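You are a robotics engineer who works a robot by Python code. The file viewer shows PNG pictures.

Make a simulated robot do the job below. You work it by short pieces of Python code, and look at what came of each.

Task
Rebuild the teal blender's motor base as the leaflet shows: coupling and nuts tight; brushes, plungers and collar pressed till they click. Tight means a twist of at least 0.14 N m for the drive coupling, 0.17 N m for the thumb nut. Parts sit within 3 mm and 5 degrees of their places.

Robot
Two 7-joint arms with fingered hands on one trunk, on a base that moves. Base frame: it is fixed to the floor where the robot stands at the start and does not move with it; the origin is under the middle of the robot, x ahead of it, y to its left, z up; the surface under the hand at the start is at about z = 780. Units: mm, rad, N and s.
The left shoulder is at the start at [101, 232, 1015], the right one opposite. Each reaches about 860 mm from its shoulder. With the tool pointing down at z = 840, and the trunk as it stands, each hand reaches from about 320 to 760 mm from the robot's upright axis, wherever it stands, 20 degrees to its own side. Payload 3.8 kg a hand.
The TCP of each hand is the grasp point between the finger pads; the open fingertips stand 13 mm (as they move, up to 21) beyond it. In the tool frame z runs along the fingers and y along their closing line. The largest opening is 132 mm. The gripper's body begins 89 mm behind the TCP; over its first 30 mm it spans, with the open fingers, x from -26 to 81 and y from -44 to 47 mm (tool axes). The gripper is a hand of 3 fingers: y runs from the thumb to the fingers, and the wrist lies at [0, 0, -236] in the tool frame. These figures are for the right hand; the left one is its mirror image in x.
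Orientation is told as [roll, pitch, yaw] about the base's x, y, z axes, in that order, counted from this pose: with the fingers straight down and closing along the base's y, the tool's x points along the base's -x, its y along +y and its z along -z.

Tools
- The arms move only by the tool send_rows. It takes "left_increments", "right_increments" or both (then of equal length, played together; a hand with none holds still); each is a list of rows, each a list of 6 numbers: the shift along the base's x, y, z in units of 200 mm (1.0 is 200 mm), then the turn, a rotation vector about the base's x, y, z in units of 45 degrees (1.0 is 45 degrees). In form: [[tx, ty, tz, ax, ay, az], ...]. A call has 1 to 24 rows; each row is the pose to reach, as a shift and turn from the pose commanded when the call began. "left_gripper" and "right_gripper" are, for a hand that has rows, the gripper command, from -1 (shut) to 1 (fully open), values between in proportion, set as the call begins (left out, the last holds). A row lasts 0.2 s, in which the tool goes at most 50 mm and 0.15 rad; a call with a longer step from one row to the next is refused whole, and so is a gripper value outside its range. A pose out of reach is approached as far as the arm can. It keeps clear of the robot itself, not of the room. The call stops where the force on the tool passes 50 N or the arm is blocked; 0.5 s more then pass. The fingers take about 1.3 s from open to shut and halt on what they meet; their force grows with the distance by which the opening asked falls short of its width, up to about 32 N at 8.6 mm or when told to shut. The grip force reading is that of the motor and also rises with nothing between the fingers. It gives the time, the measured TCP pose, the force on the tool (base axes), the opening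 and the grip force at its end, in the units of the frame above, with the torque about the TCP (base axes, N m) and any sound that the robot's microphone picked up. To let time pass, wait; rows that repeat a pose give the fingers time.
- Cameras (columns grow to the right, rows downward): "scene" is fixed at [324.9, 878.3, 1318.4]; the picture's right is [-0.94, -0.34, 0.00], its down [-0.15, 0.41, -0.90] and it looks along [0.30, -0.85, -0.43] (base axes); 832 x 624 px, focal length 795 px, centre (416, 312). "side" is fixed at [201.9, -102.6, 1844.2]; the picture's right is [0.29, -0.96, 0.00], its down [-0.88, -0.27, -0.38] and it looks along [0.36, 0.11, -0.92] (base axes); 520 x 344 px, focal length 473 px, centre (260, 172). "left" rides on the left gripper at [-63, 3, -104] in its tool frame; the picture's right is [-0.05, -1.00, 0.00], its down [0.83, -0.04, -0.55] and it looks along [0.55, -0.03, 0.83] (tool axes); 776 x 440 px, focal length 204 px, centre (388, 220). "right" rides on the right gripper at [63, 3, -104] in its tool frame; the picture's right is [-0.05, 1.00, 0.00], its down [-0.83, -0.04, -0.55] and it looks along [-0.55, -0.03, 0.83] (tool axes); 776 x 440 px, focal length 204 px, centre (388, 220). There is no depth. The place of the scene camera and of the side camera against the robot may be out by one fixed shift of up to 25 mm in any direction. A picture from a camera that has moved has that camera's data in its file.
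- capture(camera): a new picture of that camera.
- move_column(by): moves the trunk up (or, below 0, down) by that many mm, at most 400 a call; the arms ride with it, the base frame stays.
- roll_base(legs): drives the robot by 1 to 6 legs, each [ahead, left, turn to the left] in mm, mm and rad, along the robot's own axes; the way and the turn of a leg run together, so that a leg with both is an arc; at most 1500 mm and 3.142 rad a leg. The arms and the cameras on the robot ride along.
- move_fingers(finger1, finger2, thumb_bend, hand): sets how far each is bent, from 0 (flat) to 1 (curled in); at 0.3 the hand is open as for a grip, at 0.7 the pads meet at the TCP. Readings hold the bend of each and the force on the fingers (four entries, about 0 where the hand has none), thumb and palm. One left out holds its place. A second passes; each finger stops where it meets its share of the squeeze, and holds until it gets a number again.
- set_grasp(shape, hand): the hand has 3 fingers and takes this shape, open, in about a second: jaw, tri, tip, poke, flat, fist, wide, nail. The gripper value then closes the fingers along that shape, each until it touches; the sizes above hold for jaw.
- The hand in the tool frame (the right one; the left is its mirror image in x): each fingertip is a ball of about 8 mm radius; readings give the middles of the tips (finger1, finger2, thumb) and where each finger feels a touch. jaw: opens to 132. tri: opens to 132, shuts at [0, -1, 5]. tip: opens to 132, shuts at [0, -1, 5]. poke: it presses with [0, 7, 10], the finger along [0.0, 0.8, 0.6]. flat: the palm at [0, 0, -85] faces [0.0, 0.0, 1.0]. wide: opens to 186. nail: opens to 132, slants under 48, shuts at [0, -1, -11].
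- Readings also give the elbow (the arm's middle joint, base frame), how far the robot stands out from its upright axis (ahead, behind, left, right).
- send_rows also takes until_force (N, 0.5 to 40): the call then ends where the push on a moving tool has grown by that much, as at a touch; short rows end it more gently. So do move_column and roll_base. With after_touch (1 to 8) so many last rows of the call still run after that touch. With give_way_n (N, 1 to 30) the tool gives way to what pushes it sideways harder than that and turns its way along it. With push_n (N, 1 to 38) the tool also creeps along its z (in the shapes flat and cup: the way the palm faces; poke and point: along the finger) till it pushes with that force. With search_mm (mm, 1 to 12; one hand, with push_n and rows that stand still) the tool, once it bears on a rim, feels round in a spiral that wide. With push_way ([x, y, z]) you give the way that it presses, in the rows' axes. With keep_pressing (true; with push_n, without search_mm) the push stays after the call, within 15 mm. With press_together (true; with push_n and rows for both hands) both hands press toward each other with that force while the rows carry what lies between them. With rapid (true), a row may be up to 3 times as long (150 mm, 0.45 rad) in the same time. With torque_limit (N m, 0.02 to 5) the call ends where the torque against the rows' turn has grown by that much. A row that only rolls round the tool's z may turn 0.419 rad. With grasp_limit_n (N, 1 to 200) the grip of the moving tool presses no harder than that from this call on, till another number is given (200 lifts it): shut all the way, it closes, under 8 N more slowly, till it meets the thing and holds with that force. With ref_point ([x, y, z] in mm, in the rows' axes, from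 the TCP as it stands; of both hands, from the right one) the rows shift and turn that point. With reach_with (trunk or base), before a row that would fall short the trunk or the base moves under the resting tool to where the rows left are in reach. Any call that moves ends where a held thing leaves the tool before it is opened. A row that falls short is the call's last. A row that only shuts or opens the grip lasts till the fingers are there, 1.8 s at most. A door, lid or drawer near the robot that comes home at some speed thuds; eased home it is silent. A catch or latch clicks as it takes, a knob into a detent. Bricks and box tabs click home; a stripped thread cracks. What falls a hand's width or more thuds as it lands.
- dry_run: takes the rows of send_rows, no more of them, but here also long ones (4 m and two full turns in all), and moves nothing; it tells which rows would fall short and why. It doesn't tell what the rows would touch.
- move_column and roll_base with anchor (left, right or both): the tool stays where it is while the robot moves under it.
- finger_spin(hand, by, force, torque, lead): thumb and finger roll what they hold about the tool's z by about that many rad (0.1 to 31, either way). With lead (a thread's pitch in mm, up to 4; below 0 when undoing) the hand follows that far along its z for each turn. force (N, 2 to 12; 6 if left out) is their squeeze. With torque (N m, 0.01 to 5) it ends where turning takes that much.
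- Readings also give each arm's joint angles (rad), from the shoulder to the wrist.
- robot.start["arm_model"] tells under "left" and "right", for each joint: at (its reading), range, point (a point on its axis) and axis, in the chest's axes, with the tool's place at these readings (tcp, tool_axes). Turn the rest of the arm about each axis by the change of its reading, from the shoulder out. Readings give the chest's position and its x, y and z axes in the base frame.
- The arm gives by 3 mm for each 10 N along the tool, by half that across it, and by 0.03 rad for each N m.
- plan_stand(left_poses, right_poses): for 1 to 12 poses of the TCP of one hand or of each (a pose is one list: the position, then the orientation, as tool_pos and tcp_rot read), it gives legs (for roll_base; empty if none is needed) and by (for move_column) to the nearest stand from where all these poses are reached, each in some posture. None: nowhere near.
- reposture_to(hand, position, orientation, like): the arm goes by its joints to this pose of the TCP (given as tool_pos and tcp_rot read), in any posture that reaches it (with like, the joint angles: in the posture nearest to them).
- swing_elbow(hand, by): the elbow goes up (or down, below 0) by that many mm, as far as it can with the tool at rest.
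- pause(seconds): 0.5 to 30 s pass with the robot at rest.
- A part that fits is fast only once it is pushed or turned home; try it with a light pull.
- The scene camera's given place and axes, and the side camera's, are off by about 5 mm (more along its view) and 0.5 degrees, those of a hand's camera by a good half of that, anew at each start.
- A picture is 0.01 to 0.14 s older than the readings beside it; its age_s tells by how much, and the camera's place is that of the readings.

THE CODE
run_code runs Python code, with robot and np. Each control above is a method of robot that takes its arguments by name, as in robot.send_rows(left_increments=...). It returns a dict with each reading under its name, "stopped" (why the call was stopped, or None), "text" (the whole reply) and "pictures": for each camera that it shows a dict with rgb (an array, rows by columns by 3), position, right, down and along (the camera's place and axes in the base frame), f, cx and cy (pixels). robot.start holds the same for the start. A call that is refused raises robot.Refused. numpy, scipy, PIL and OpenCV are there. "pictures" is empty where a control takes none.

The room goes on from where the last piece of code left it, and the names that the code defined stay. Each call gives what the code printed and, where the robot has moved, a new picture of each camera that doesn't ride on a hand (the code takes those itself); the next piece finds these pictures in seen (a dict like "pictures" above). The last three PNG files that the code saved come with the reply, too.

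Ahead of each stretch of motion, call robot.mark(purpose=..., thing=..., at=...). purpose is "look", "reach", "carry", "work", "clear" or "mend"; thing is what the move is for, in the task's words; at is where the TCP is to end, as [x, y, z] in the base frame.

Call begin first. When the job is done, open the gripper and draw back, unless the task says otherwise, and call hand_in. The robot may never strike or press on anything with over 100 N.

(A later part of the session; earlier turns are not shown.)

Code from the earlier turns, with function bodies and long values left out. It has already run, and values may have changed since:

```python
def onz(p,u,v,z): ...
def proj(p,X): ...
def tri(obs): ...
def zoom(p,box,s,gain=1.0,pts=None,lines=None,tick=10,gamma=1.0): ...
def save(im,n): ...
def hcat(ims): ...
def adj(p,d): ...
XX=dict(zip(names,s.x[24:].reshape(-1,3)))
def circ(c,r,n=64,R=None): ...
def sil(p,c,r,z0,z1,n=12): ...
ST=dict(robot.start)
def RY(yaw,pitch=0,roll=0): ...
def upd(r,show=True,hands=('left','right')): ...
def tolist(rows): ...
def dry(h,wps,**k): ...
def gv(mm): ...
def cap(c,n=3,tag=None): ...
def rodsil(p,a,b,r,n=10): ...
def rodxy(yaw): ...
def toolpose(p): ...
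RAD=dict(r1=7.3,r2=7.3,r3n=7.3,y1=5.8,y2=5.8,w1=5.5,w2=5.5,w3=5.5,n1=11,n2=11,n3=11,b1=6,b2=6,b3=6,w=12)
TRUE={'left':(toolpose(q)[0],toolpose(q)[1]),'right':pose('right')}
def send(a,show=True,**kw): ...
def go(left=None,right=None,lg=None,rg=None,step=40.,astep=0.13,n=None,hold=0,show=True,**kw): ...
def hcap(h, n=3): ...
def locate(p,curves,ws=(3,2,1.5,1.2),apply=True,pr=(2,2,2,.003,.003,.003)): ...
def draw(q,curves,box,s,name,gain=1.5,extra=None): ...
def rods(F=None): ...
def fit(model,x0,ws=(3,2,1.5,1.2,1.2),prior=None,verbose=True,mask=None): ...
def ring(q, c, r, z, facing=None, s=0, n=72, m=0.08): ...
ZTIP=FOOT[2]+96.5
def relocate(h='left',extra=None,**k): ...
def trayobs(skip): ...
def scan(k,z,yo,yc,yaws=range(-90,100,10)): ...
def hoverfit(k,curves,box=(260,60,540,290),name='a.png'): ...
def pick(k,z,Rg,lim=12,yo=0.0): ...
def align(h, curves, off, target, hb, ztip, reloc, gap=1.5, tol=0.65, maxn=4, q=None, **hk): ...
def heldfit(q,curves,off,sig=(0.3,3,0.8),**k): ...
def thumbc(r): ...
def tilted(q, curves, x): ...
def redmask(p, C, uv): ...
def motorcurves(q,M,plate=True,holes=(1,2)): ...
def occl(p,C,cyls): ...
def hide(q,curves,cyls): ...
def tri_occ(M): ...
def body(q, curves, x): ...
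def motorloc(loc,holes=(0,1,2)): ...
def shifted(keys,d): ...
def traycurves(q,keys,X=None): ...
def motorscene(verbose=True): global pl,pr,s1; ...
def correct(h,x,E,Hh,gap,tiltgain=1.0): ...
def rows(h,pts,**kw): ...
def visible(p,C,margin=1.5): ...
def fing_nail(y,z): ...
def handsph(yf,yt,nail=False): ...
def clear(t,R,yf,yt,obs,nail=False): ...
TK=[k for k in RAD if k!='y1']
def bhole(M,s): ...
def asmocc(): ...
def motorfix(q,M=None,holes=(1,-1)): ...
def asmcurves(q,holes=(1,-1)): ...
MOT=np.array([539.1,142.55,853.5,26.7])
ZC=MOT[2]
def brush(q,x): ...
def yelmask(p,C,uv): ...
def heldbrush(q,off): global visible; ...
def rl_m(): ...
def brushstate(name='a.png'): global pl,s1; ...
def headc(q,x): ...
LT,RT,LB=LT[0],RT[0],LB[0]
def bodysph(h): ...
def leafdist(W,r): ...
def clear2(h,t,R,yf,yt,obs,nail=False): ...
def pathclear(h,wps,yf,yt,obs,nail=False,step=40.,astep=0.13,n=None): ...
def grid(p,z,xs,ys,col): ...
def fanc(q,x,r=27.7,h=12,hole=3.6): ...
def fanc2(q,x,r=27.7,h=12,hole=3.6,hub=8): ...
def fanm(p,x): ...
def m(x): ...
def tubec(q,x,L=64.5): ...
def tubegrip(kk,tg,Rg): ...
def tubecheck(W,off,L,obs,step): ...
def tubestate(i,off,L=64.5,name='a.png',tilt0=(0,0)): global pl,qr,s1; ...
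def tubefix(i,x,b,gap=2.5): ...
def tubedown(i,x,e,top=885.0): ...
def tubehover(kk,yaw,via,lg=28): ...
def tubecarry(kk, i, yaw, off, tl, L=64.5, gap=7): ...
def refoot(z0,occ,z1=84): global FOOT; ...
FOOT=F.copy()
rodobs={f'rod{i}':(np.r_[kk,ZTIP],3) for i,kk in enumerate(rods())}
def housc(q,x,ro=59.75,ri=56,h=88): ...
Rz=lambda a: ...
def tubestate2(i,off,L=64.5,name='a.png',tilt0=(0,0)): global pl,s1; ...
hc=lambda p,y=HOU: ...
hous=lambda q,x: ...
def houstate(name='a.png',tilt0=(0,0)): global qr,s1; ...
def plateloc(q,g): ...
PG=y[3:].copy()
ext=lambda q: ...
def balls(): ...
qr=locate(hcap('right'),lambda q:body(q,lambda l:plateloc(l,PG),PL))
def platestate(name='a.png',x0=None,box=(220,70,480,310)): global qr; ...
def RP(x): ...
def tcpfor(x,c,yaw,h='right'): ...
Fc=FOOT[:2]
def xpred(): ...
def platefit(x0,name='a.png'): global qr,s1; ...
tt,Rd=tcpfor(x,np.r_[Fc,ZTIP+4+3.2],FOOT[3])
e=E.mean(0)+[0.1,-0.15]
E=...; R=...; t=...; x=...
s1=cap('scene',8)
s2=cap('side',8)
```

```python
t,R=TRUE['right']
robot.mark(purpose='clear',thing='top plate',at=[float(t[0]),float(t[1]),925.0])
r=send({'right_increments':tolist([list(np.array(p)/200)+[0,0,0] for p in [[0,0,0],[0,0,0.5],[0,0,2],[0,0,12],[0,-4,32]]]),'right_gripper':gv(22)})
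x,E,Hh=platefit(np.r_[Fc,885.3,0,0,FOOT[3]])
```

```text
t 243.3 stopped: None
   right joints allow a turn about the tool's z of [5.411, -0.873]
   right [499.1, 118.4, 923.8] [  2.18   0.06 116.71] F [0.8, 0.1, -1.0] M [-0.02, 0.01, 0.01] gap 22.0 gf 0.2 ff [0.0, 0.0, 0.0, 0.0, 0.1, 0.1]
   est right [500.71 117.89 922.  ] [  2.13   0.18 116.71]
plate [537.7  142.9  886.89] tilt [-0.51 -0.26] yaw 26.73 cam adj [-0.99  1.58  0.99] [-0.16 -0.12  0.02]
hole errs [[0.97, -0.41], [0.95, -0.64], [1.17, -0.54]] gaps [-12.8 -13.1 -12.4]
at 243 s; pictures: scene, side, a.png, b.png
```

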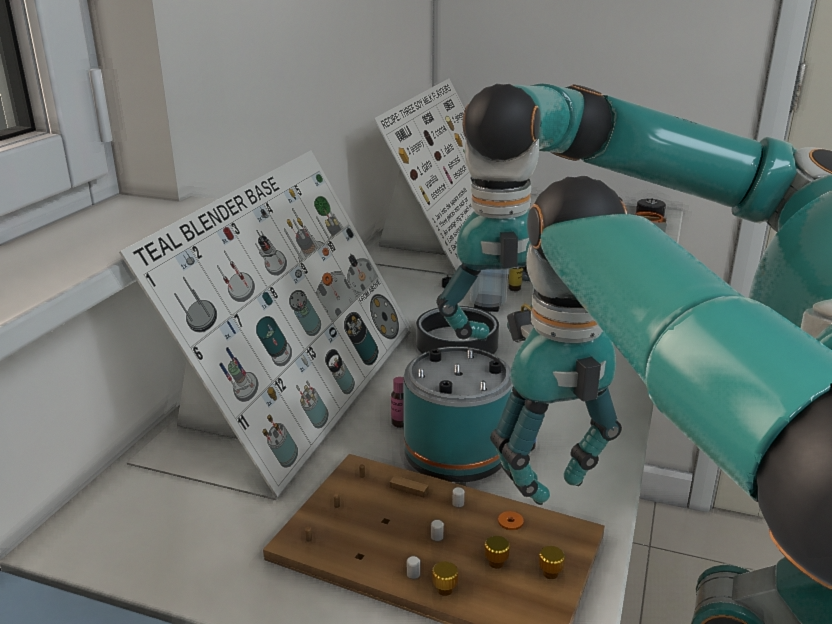

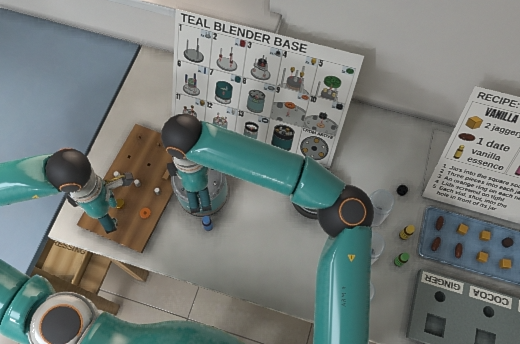

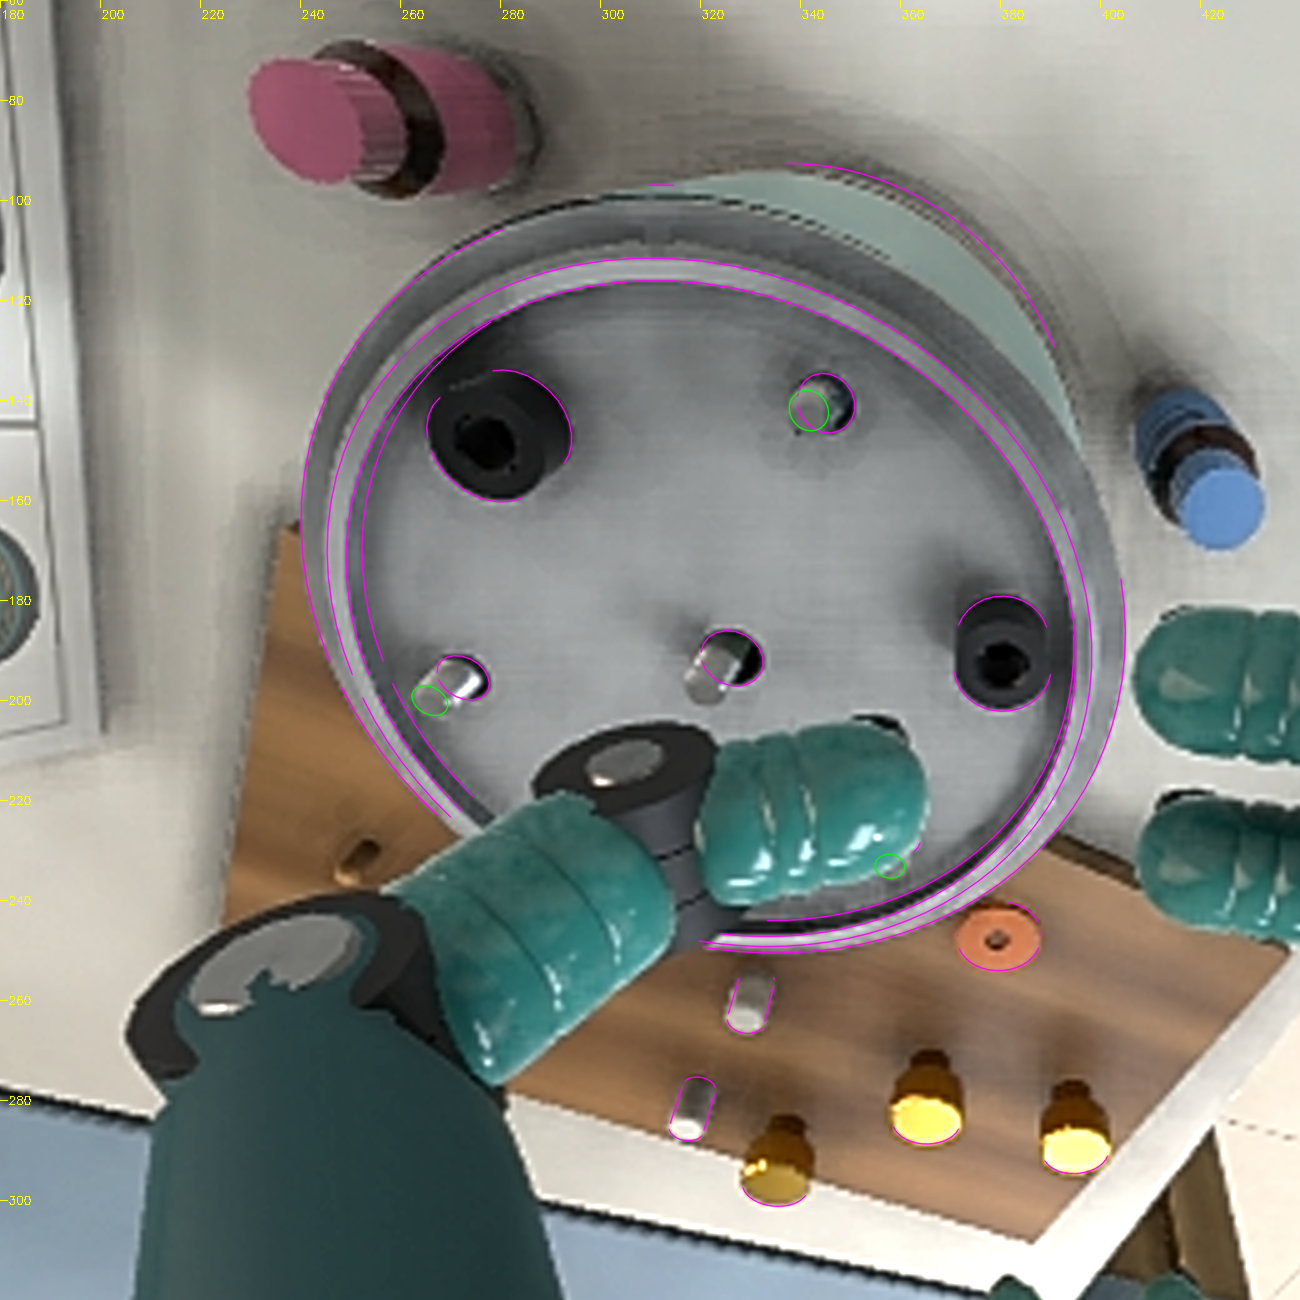

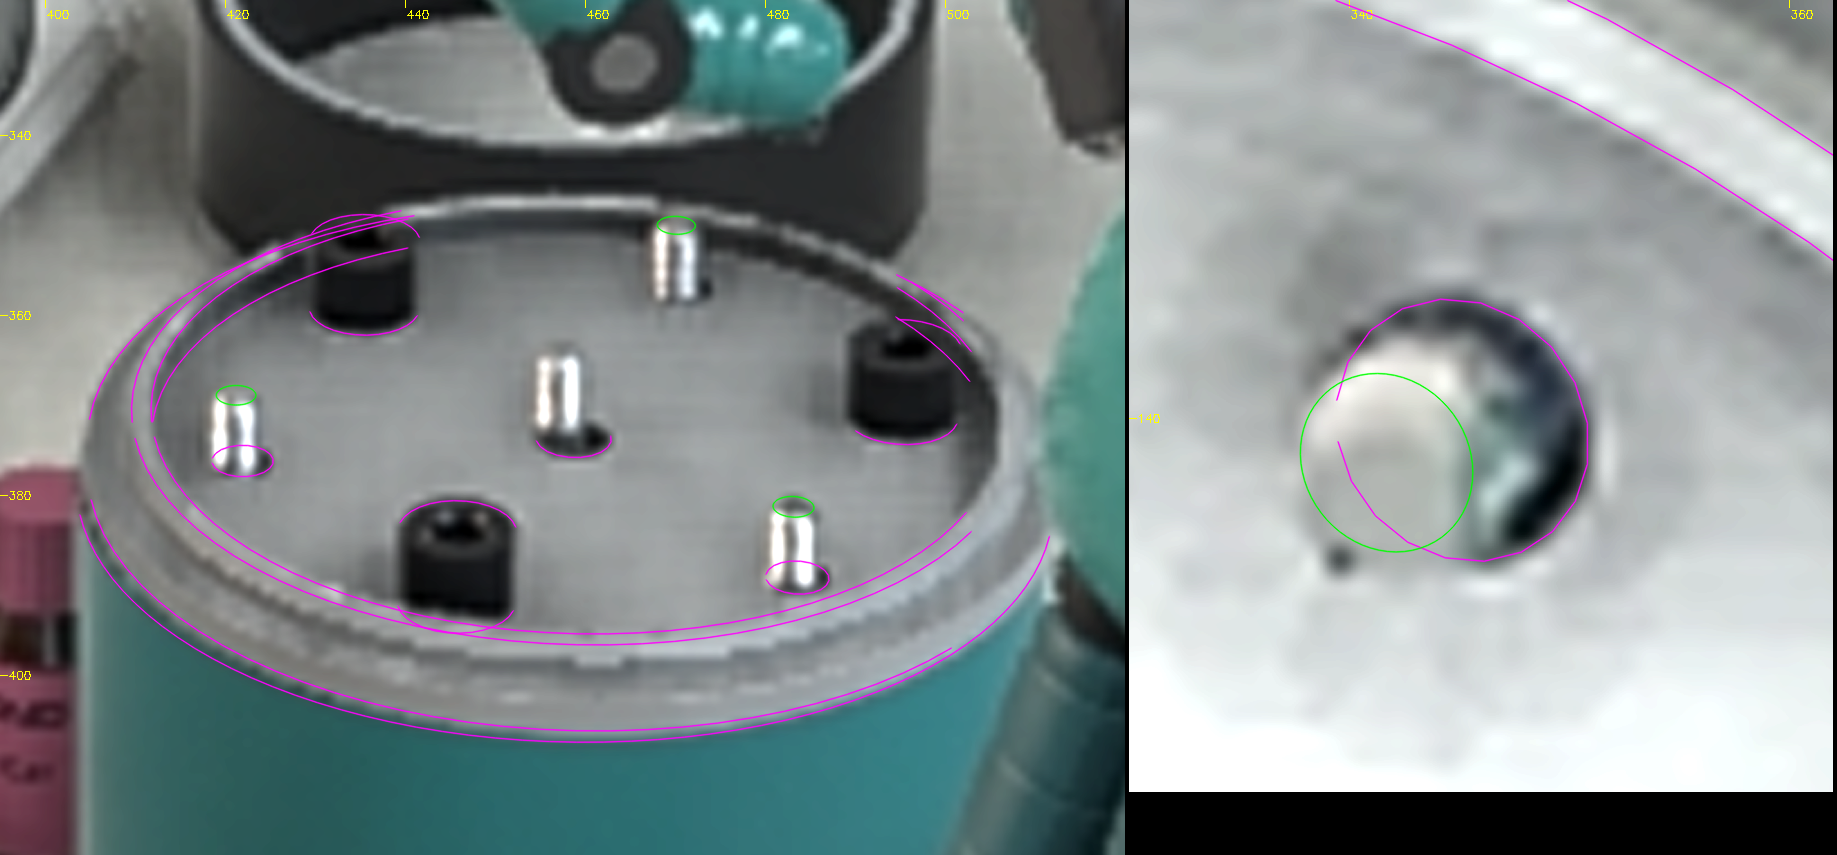

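```python
def topcurves(q,P=None,SH=None,rodk=(0,1,2),shaft=True,socks=(0,1,2),occ=()):
    P=TOP if P is None else P; SH=SHAFT if SH is None else SH
    Ro,ro,ri,hr,Rs,rs,hs,rh,rc=PG; c=P[:2]; z=P[2]; sk=rodxy(P[3]+60)+c
    o=[ring(q,c,ro,z+hr,False,-1,90),ring(q,c,ri,z+hr,False,1,90),ring(q,c,ri,z,False,-1,90),ring(q,c,ri,z+hr,True,1,90)]
    for i in socks: o+=[ring(q,sk[i],rs,z+hs,False,1,30),ring(q,sk[i],rs,z,True,1,30)]+sil(q,sk[i],rs,z+1,z+hs-1,5)
    for i in rodk: o+=rodsil(q,[*rods()[i],z+1.5],[*rods()[i],ZTIP-1.5],2.93,6)
    if shaft: o+=rodsil(q,[*SH,z+1.5],[*SH,ZC+42.5],2.93,6)
    return hide(q,o,[(kk,6.4,z+0.3,z+hs-0.3) for kk in sk]+list(occ))
def m(y):
    q=adj(qr,y[6:]); o=[(q,C) for C in topcurves(q,y[:4],y[4:6])+hide(q,traycurves(q,TK),[(y[:2],61,781,890)])+[ring(q,FOOT[:2],59.7,784.45,True,1,120)]]
    for C in topcurves(s1,y[:4],y[4:6]):
        uv=proj(s1,np.asarray(C)); C.ok=C.ok&(uv[:,0]<505); o.append((s1,C))
    return o
y=fit(m,np.r_[x[:3],x[5],MOT[:2],np.zeros(6)],ws=(1.5,1.2,1.2),prior=(2,2,2,2,1,1,2,2,2,.003,.003,.003))
TOP=y[:4].copy(); SHAFT=y[4:6].copy(); q=adj(qr,y[6:]); TRUE['right']=toolpose(q); print(TOP,SHAFT)
SKS=rodxy(TOP[3]+60)+TOP[:2]; print(SKS)
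save(hcat([draw(q,topcurves(q),(230,90,410,260),5,None,1.2),draw(s1,topcurves(s1),(400,335,515,410),9,None,1.5)]),'a.png')
OBT={f'sock{i}':(np.r_[kk,TOP[2]+10],7) for i,kk in enumerate(SKS)}; OBT.update(rodobs)
for yaw in range(-120,61,10):
    Rg=RY(yaw); tg=np.r_[SHAFT,TOP[2]-2.3]-Rg@np.array([0.3,0.8,0])
    print(yaw,list(clear2('left',tg,Rg,16,18,OBT,True).items())[0],list(clear2('left',tg+[0,0,4],Rg,19,21,OBT,True).items())[0],end=' | ')
```

```text
fit [537.95 142.2  886.76  26.79 539.25 141.76   0.39  -1.03  -0.22   0.     0.     0.  ] n 729 medres 0.20
[537.95 142.2  886.76  26.79] [539.25 141.76]
[[540.24 183.04]
 [501.44 123.77]
 [572.17 119.8 ]]
-120 ('sock2', -2.1) ('sock2', 0.6) | -110 ('sock2', -4.3) ('sock2', -1.4) | -100 ('sock2', -4.9) ('sock2', -2.0) | -90 ('sock2', -3.7) ('sock2', -1.2) | -80 ('rod0', -2.1) ('rod0', 0.8) | -70 ('sock1', -2.4) ('sock1', 0.5) | -60 ('sock1', -2.4) ('sock1', 0.5) | -50 ('rod0', -1.4) ('rod0', 1.5) | -40 ('rod0', -2.2) ('rod0', 0.7) | -30 ('sock0', -3.7) ('sock0', -0.9) | -20 ('sock0', -4.2) ('sock0', -1.3) | -10 ('sock0', -3.2) ('sock0', -0.3) | 0 ('sock0', -0.8) ('sock0', 1.7) | 10 ('sock0', -3.5) ('sock0', -0.6) | 20 ('sock0', -4.3) ('sock0', -1.4) | 30 ('sock0', -3.4) ('sock0', -0.8) | 40 ('rod1', -1.8) ('rod1', 1.1) | 50 ('sock2', -3.0) ('sock2', -0.1) | 60 ('sock2', -3.2) ('sock2', -0.2) |
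at 243 s; pictures: a.png
```

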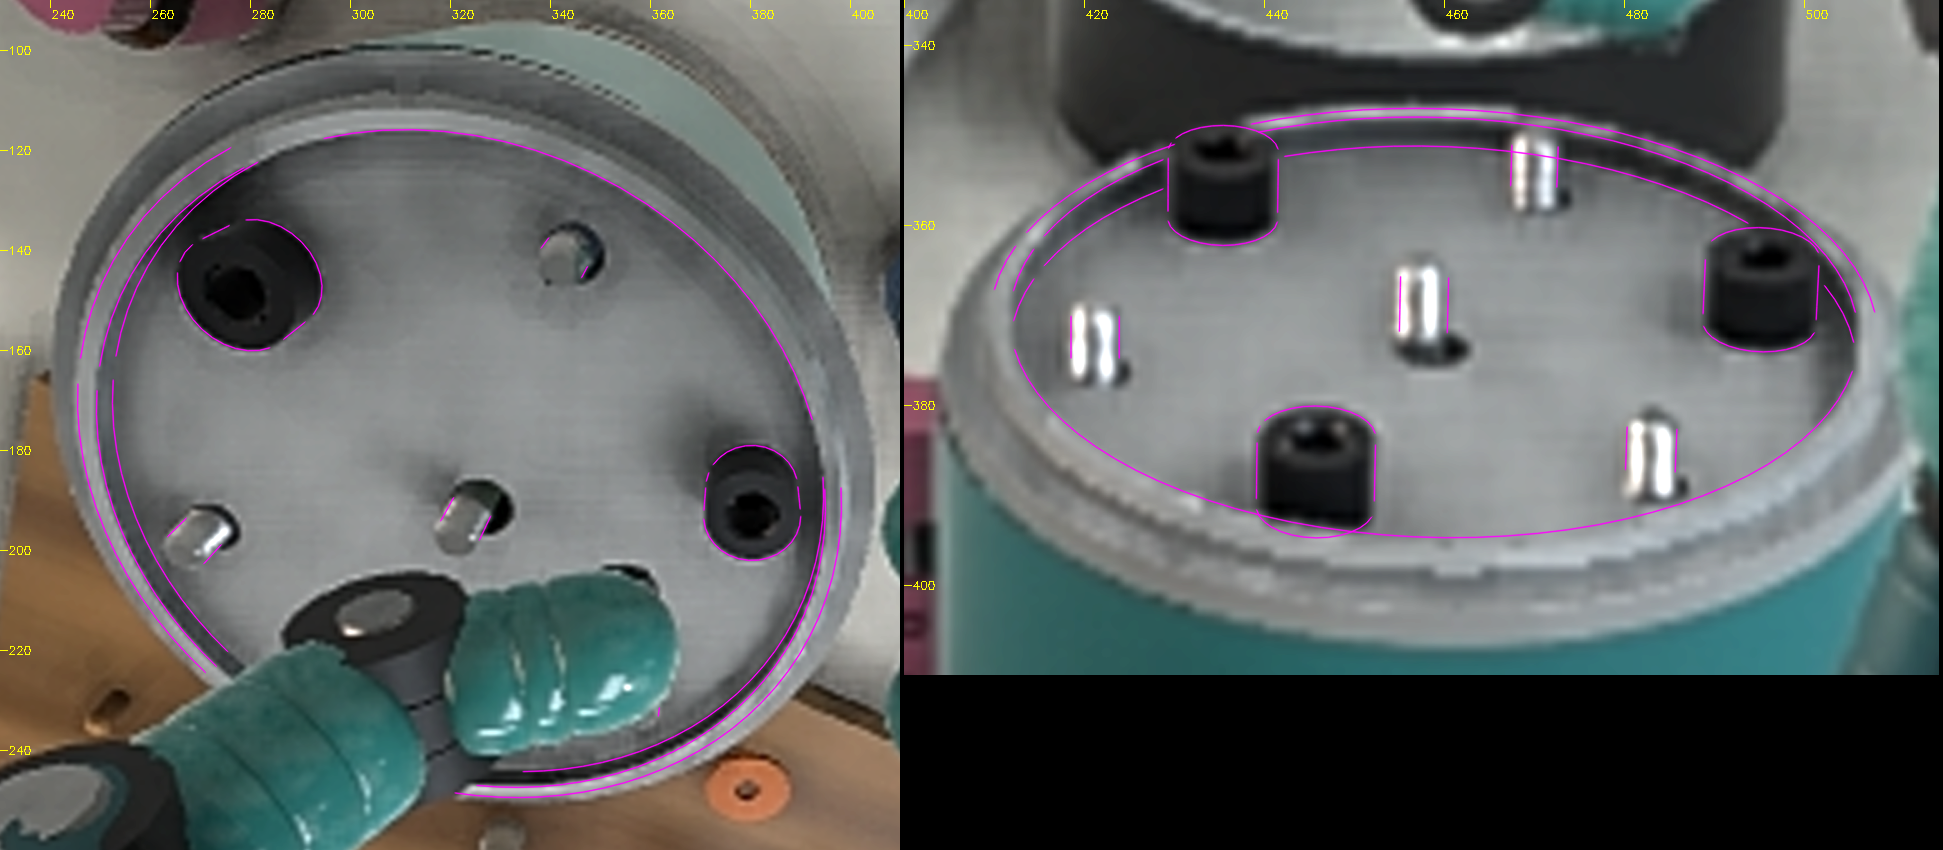

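```python
CPL=np.array([688.3,-315.4,797.])
LT2,LB2=np.array([839,-371,1046.]),np.array([693,-373,781.]); RT2=LT2+[0,-250,0]
def leafdist(W,r):
    out=[]
    for lt,rt,lb in ((LT,np.array([846,-128,1044.]),LB),(LT2,RT2,LB2)):
        a=rt-lt; b=lb-lt; u=np.clip((W-lt)@a/(a@a),0,1); v=np.clip((W-lt)@b/(b@b),0,1)
        out.append(np.linalg.norm(W-(lt+u[:,None]*a+v[:,None]*b),axis=1)-r-3)
    return np.minimum(*out)
OBR={'jar1':(np.array([602,-255,897.]),30),'jar2':(np.array([505,-260,897.]),30),'jar3':(np.array([400,-260,897.]),30),'yb':(np.array([578,-340,842.]),13),'collar':(np.array([614,-118,818.]),61),'asm':(np.r_[Fc,898],61)}
Rr=RY(80); WR=[(np.array([530,50,945.]),RY(108)),(np.array([625,-170,955.]),RY(90)),(np.r_[CPL[:2]+[-6,14],925],Rr),(np.r_[CPL[:2],875],Rr),(np.r_[CPL[:2],828],Rr)]
pc=pathclear('right',WR,40,40,OBR,step=40); print(pc,clear2('right',np.r_[CPL[:2],795],Rr,30,30,OBR)); assert 'every row' in dry('right',WR+[(np.r_[CPL[:2],795],Rr)],step=40)['text']
Rg=RY(-53); tgw=np.r_[XX['w'][:2],791.]-Rg@np.array([0.3,0.8,0]); WL=[(tgw+[-8,8,55],Rg),(tgw+[0,0,22],Rg)]
print(pathclear('left',WL,30,30,trayobs('w'),True,step=20)); assert 'every row' in dry('left',WL+[(tgw,Rg)])['text']
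robot.mark(purpose='reach',thing='washer',at=[float(v) for v in tgw])
upd(robot.set_grasp(shape='tip',hand='right'),False); upd(robot.set_grasp(shape='nail',hand='left'),False)
go(left=WL,right=WR,lg=35,rg=46,step=40,hold=1,grasp_limit_n=200)
q,dm=hoverfit('w',None)
print(ST['left_fingertips'])
qr=hcap('right',6); save(hcat([zoom(qr,(340,130,440,230),9,2.2),zoom(qr,(188,0,588,400),2.25,1.2,tick=50)]),'b.png')
```

```text
(16, {'jar1': (10.9, array([ 688., -315.,  852.])), 'asm': (11.3, array([502., 115., 924.])), 'leaflet': (33.5, array([ 688., -315.,  828.])), 'yb': (41.9, array([ 688., -315.,  828.]))}) {'jar1': 14.3, 'leaflet': 34.5, 'yb': 38.2, 'jar2': 98.9}
17 every row is in reach
right fingertips at the last pose, as now bent (base frame): [[667.0, -325.0, 806.0], [671.0, -301.0, 807.0], [709.0, -320.0, 808.0]]
(7, {'n2': (19.4, array([448., 253., 815.])), 'w1': (21.3, array([448., 253., 813.])), 'w2': (23.2, array([448., 253., 813.])), 'n1': (50.4, array([448., 253., 813.]))})
5 every row is in reach
left fingertips at the last pose, as now bent (base frame): [[471.0, 254.0, 786.0], [456.0, 273.0, 786.0], [432.0, 240.0, 787.0]]
t 248.9 stopped: None
   left joints allow a turn about the tool's z of [1.571, -4.189]
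   right joints allow a turn about the tool's z of [5.411, -0.524]
   left [448.9, 252.5, 812.8] [  0.     0.17 -53.06] F [0.3, -0.6, -0.2] M [0.02, -0.01, 0.01] gap 35.4 gf 0.1 ff [0.0, 0.1, 0.0, 0.0, 0.0, 0.0]
   right [689.6, -315.5, 829.8] [ 0.46 -0.11 79.93] F [0.2, 0.2, -0.8] M [-0.02, -0.01, 0.01] gap 45.5 gf 0.0 ff [0.0, 0.1, 0.0, 0.1, 0.0, 0.1]
   est left [448.33 252.89 812.97] [  0.     0.03 -53.01]
   est right [ 688.82 -315.44  828.72] [ 0.18 -0.05 79.97]
   locate shift [ 3.1  -1.89 -6.42] [1.9  0.88 0.64] -> tool [449.28 254.02 808.8 ] [  0.46   2.08 -52.36]
fit [449.09 255.26] n 39 medres 0.18
   moved by [0.43 1.56]
[[-12.1, 25.4, -10.7], [12.5, 24.9, -10.8], [0.3, -26.9, -10.8]]
at 249 s; pictures: scene, side, a.png, b.png
```

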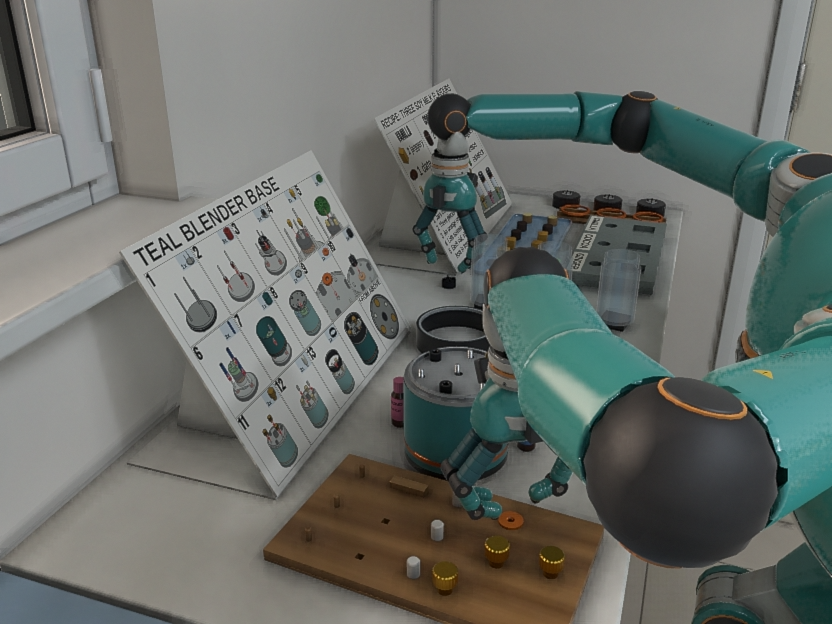

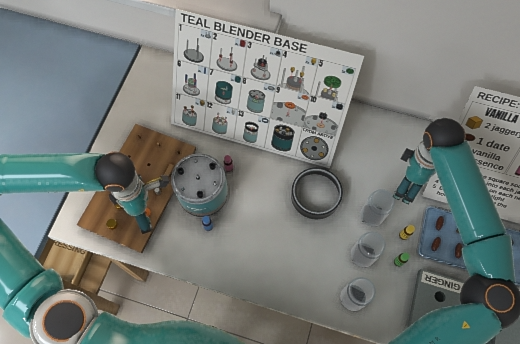

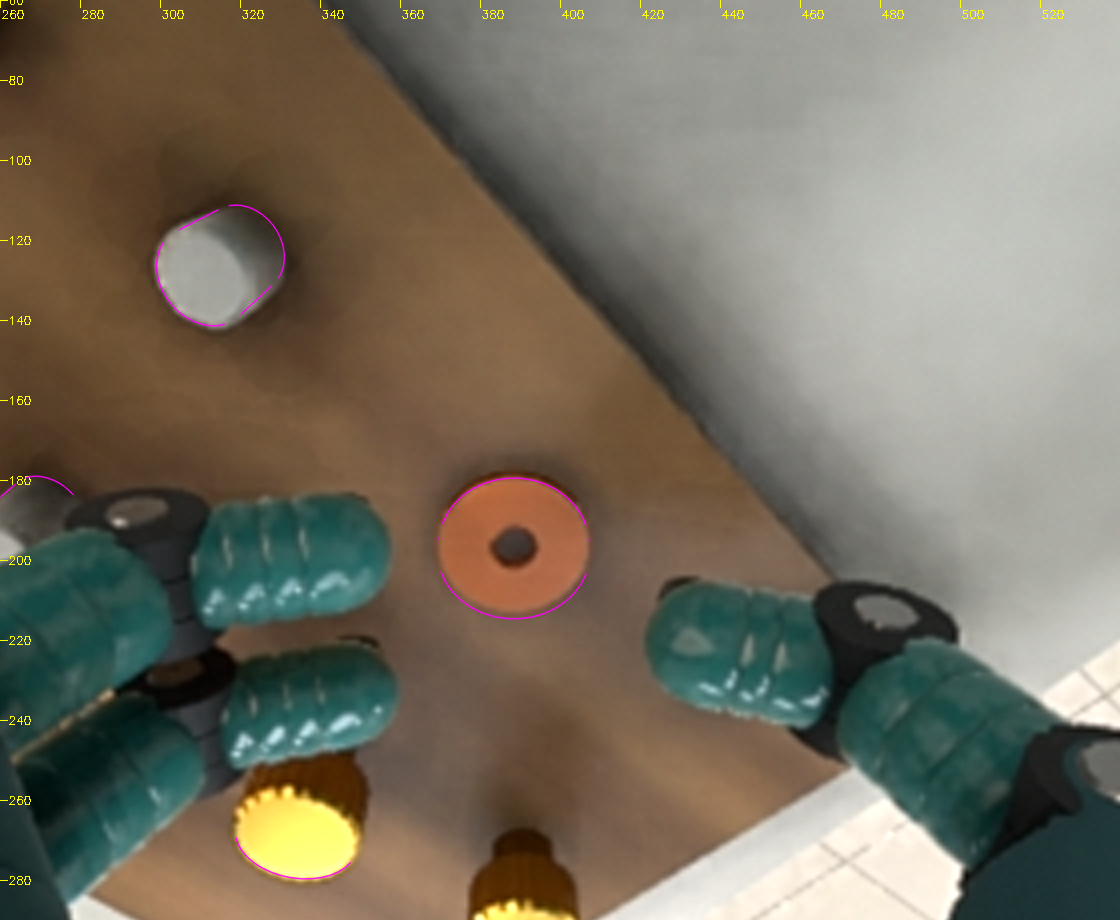

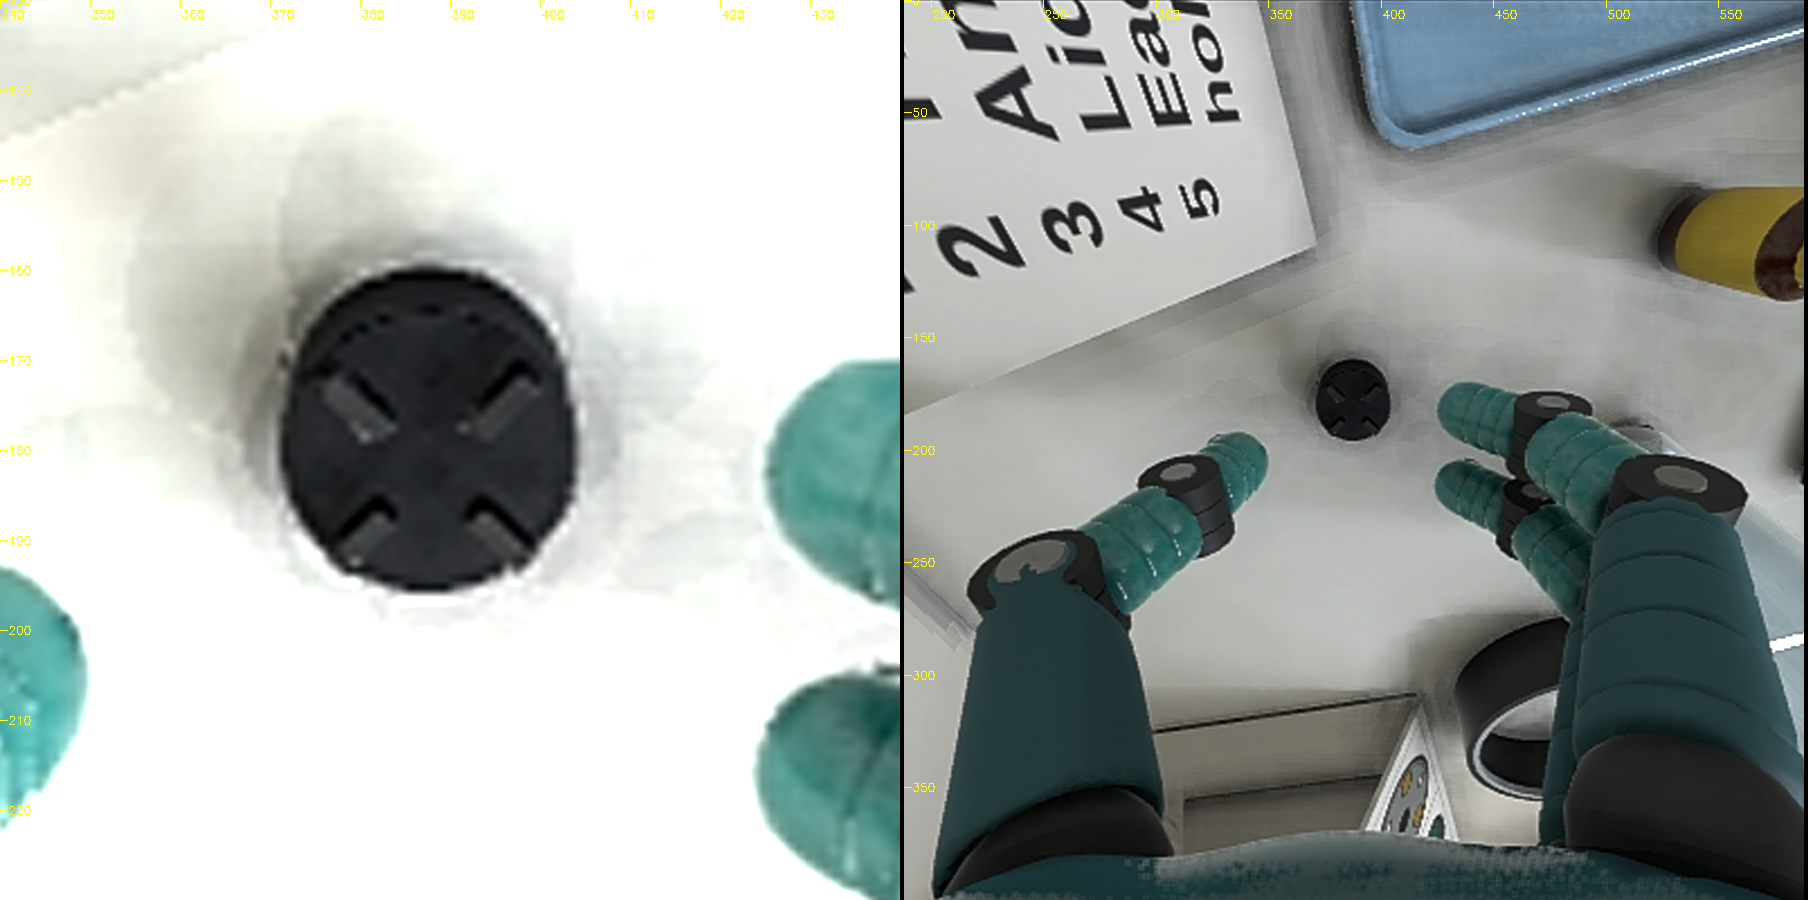

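```python
XX['w'][:2]=[448.66,253.7]; TRUE['left']=(np.array([448.5,252.8,812.9]),RY(-53.03,0.08,0))
def washc(q,x,r=12.5,h=2.8,hole=3.6):
    return [ring(q,x[:2],r,x[2],False,0,48),ring(q,x[:2],r,x[2]-h,True,0,48),ring(q,x[:2],hole,x[2],None,1,24)]
pl=hcap('left',6); t,R=TRUE['left']
y=fit(lambda y:[(pl,C) for C in washc(pl,[y[0],y[1],795.8],y[2],2.8,y[3])],[448.66,253.7,12.5,3.6]); WS=y.copy(); print('washer in tool',R.T@(np.r_[y[:2],795.8]-t))
def cplc(q,x,r=12.5,h=15):
    return [ring(q,x[:2],r,x[2],False,1,48),ring(q,x[:2],r,x[2]-h,True,1,48)]+sil(q,x[:2],r,x[2]-h+1,x[2]-1,6)
s1=cap('scene',6); t,R=TRUE['right']
z=fit(lambda z:[(qr,C) for C in cplc(qr,[z[0],z[1],z[2]],z[3],z[2]-780.6)]+[(s1,C) for C in cplc(s1,[z[4],z[5],z[2]],z[3],z[2]-780.6)],[688.3,-315.4,796,12.5,688.3,-315.4],prior=(3,3,4,2,2,2))
CP=z.copy(); print('coupling in tool',R.T@(z[:3]-t))
save(hcat([draw(pl,washc(pl,[y[0],y[1],795.8],y[2],2.8,y[3]),(360,170,420,225),10,None,1.2),draw(qr,cplc(qr,z[:3],z[3],z[2]-780.6),(360,150,415,205),10,None,3),draw(s1,cplc(s1,[z[4],z[5],z[2]],z[3],z[2]-780.6),(434,268,464,296),20,None,2.2)]),'a.png')
```

```text
fit [447.72 254.54  12.27   3.86] n 70 medres 0.29
washer in tool [ 1.83  0.42 17.1 ]
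fit [ 687.64 -315.51  792.29   12.28  688.47 -317.16] n 116 medres 0.14
coupling in tool [ 0.35  0.95 36.5 ]
at 249 s; pictures: a.png
```

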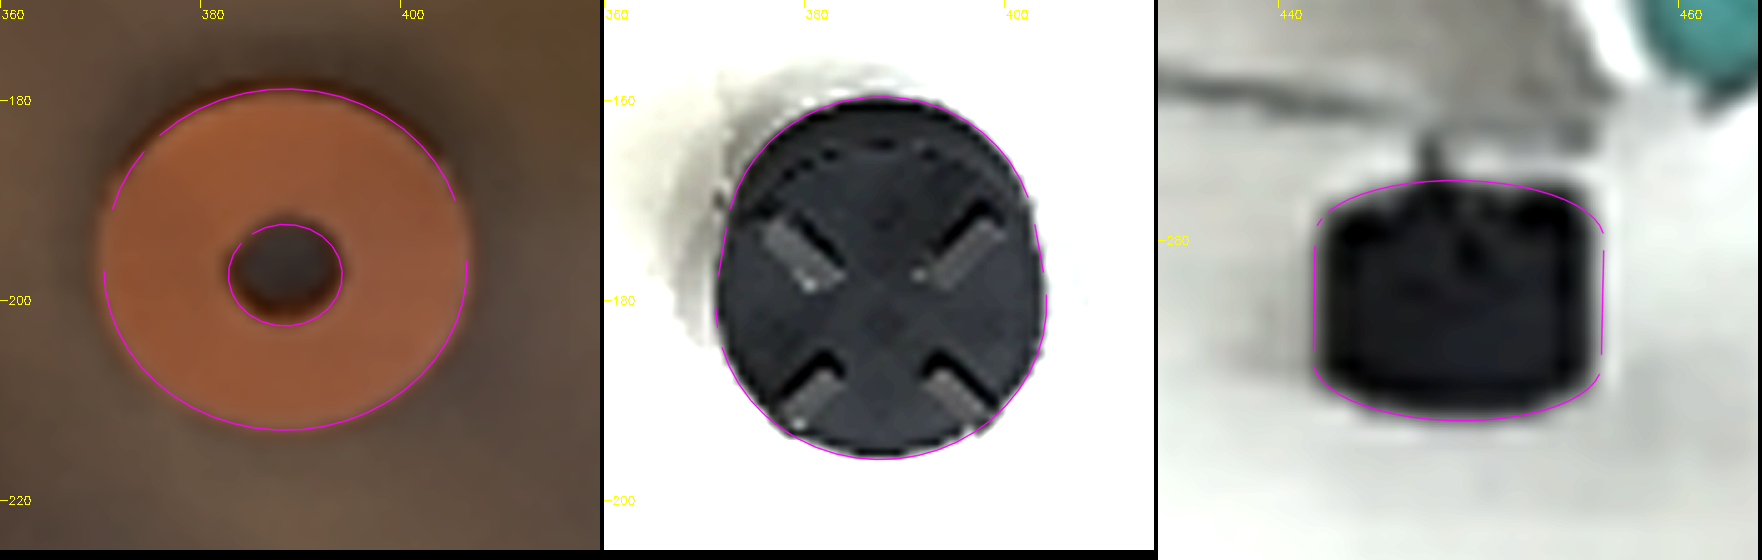

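```python
t,R=TRUE['left']; d=R@np.array([0.7,-0.4,0]); Rg=RY(-53,0,0.8)
go(left=[(t+[d[0],d[1],-17.5],Rg)],step=9)
r=rows('left',[[0,0,-1.5],[0,0,-3],[0,0,-4.5],[0,0,-6],[0,0,-7]],until_force=3)
r=send({'left_increments':[[0]*6]*5,'left_gripper':gv(4.0)},grasp_limit_n=5,push_n=3)
print(ST['left_fingertips'])
def washc(q,x,r=12.4,h=2.8,hole=3.7):
    return [ring(q,x[:2],r,x[2],None,-1,48),ring(q,x[:2],hole,x[2],None,1,24)]
pl=hcap('left',4); xw,woff=heldfit(pl,washc,np.array([0.3,0.8,-5.0]),sig=(2,2,0.3))
draw(pl,washc(pl,xw),(340,165,440,255),10,'a.png',1.2)
```

```text
t 249.7 stopped: None
   left joints allow a turn about the tool's z of [1.745, -4.189]
   left [446.9, 253.4, 795.1] [  0.74  -0.11 -53.06] F [-0.2, -0.1, 0.1] M [0.02, 0.02, -0.03] gap 35.4 gf 0.1 ff [0.0, 0.1, 0.0, 0.1, 0.0, 0.1]
   est left [447.73 253.13 795.39] [  0.8  -0.  -53. ]
t 251.3 stopped: stopped in row 5 (left hand): the force on the tool changed by as much as was asked; the commanded pose now lies on the row's line, as far along as the tool got
   left_touch [None, None, [0.2, -27.3, -3.3]]
   left joints allow a turn about the tool's z of [1.745, -4.189]
   stopped in row 5 (left hand) the force on the tool changed by as much as was asked; the commanded pose now lies on the row's line, as far along as the tool got
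   left [447.3, 252.5, 790.7] [  0.63  -0.17 -53.11] F [0.5, 0.1, 0.9] M [-0.03, 0.02, -0.02] gap 34.7 gf 0.1 ff [0.1, 0.1, 0.0, 0.1, 0.7, 0.0]
   est left [447.3 252.5 790.7] [  0.8  -0.  -53. ]
t 253.8 stopped: None
   left_mean force [-0.45, 0.16, 3.51]
   left_touch [[-7.4, 9.9, -2.7], [6.8, 9.7, -2.8], [-2.3, -13.2, -5.0]]
   right_mean force [0.08, -0.13, -0.23]
   left joints allow a turn about the tool's z of [1.745, -4.189]
   left [447.4, 252.9, 791.5] [  0.63  -0.23 -53.11] F [0.3, -0.4, 3.9] M [-0.02, -0.01, -0.01] gap 14.3 gf 5.4 ff [3.7, 2.7, 0.0, 0.0, 6.7, 0.1]
   est left [447.4 252.9 791.5] [  0.8  -0.  -53. ]
[[-12.0, 15.3, -10.2], [12.6, 13.0, -10.5], [-0.3, -18.7, -11.6]]
fit [-1.41 -0.71 -7.2 ] n 51 medres 0.09
   in tool [-1.41 -0.71 -7.2 ]
at 254 s; pictures: scene, side, a.png
```

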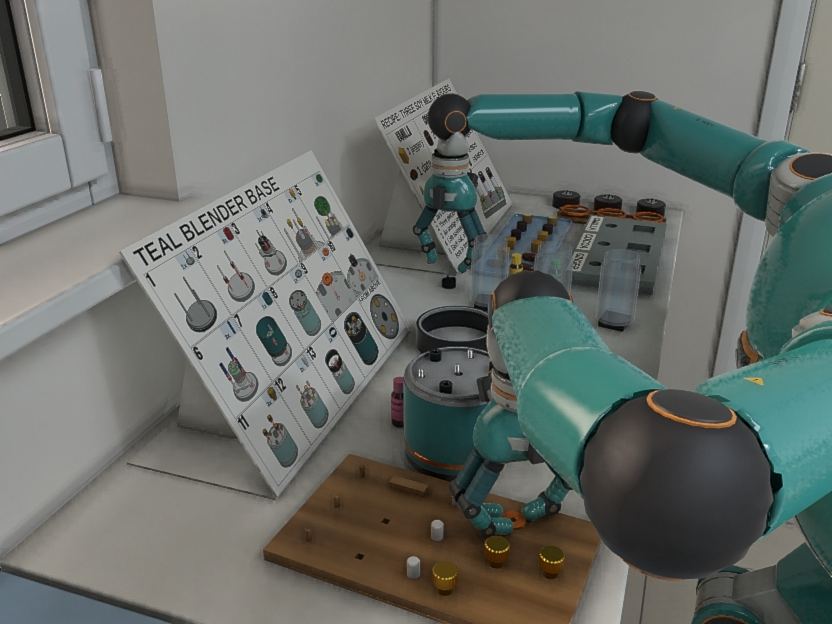

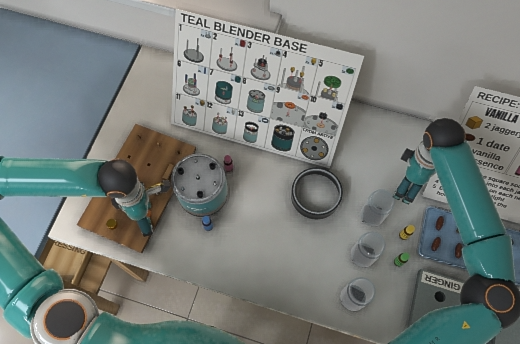

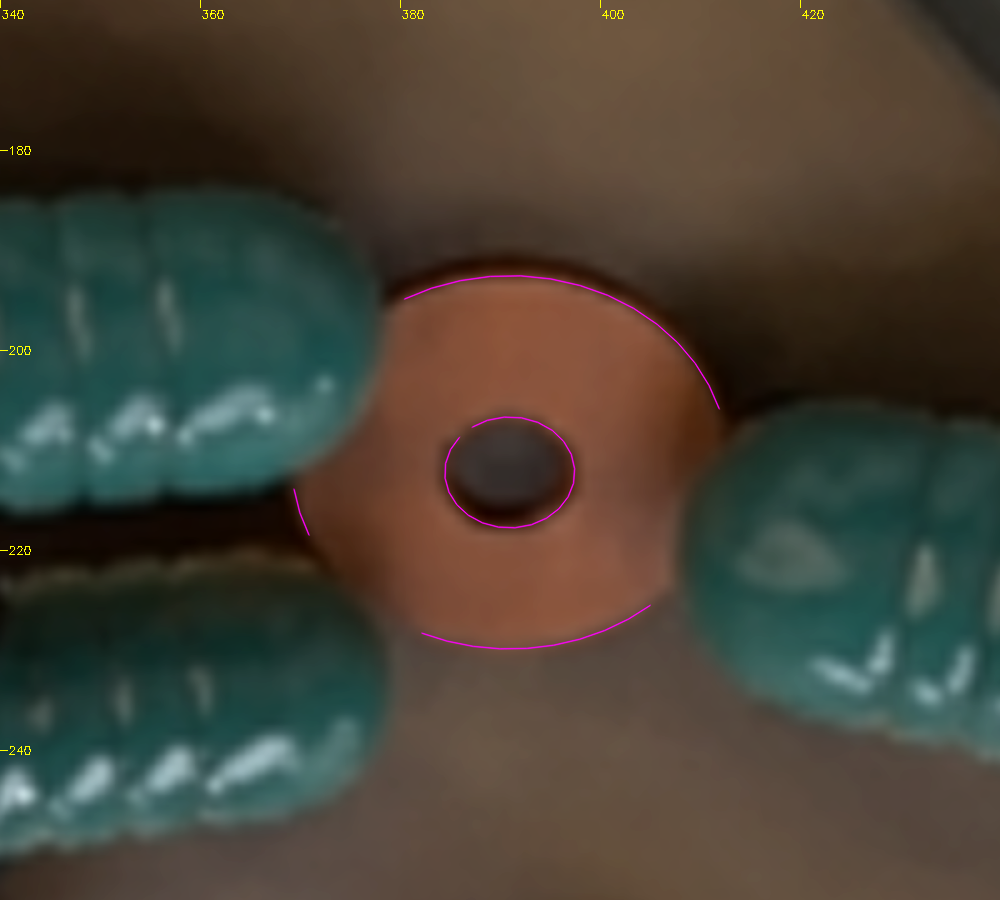

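```python
woff=np.array([-0.4,-0.7,-5.2]); t,R=TRUE['left']; Rg=R
tg=np.r_[SHAFT,ZC+44+5+2.8]-Rg@woff
robot.mark(purpose='carry',thing='washer',at=[float(tg[0]),float(tg[1]),889.0])
r=rows('left',[[0,0,3],[-1,1,10],[-2,2,18]])
t,R=TRUE['left']
W=[(t+[0,0,45],R),(np.array([465,228,900.]),R),(np.r_[tg[:2]+[-18,20],915],R),(tg+[0,0,9],R),(tg,R)]
OBA={'asm':(np.r_[Fc,891],60),'shaft':(np.r_[SHAFT,ZC+44],3),**OBT}
pc=pathclear('left',W,15,19,{**OBA,**trayobs('w')},True,step=28); print(pc)
if ST['left_finger forces'][4]>2.5 and min(v[0] for v in pc[1].values())>3 and 'every row' in dry('left',W,step=28)['text']:
    go(left=W,step=28,hold=1); RAD.pop('w'); TK.remove('w')
    def washstate(off,name='a.png'):
        global pl,s1
        t,R=TRUE['left']; c=t+R@off; oc=[(c[:2],13.5,c[2]-3,c[2])]
        pl=locate(hcap('left',4),lambda q:topcurves(q,occ=oc)+hide(q,traycurves(q,TK),[(Fc,61,781,890)])); t,R=toolpose(pl); s1=cap('scene',5)
        y=fit(lambda y:[(pl,C) for C in washc(pl,t+R@y[:3],y[3],hole=y[4])],np.r_[off,12.6,3.8],prior=(2,2,0.03,1,1),ws=(1.5,1.2,1)); c=t+R@y[:3]; e=SHAFT-c[:2]
        print('washer',c,'err',e,'gap %.1f'%(c[2]-2.8-ZC-44)); u=proj(s1,c)
        save(hcat([draw(pl,washc(pl,c,y[3],hole=y[4])+topcurves(pl,occ=oc),(310,110,470,270),5,None,1.2,extra=[(proj(pl,circ(np.r_[SHAFT,ZC+44],2.5)),(0,255,0))]),draw(s1,washc(s1,c,y[3],hole=y[4])+topcurves(s1),(u[0]-50,u[1]-30,u[0]+50,u[1]+45),10,None,1.5)]),name)
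        return c,e
    c,e=washstate(woff)
```

```text
t 254.7 stopped: None
   left_touch [[-6.7, 8.6, -2.6], [6.5, 8.3, -2.9], [-2.2, -12.6, -4.8]]
   left joints allow a turn about the tool's z of [1.571, -4.189]
   left [443.6, 254.3, 808.8] [  0.92  -0.29 -53.17] F [-0.1, 0.1, 0.5] M [-0.01, -0.06, 0.03] gap 13.9 gf 4.7 ff [2.7, 2.2, 0.1, 0.0, 4.7, 0.0]
   est left [445.35 254.88 809.48] [  0.8   -0.01 -53.01]
(10, {'asm': (12.3, array([540., 143., 900.])), 'sock1': (12.6, array([540., 143., 900.])), 'sock0': (13.0, array([540., 143., 900.])), 'shaft': (13.5, array([540., 143., 900.]))})
10 every row is in reach
left fingertips at the last pose, as now bent (base frame): [[557.0, 141.0, 910.0], [542.0, 160.0, 910.0], [524.0, 131.0, 910.0]]
t 257.1 stopped: None
   left_touch [[-6.9, 9.9, -2.2], [7.3, 8.4, -2.9], [-2.1, -12.9, -2.9]]
   left joints allow a turn about the tool's z of [1.745, -4.363]
   left [540.0, 143.2, 900.7] [  0.57  -0.06 -52.94] F [-0.4, 0.5, 0.7] M [0.01, -0.03, -0.01] gap 13.9 gf 4.9 ff [2.7, 2.1, 0.0, 0.0, 4.6, 0.0]
   est left [539.73 142.73 900.28] [  0.74  -0.03 -52.99]
   locate shift [ 0.    1.   -0.29] [ 0.1  -0.17  0.01] -> tool [540.05 143.92 899.97] [  0.94  -0.05 -52.98]
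fit [-0.52 -1.1  -5.2  12.47  3.93] n 45 medres 0.14
washer [539.41 142.79 905.15] err [-0.16 -1.03] gap 4.8
at 257 s; pictures: scene, side, a.png
```

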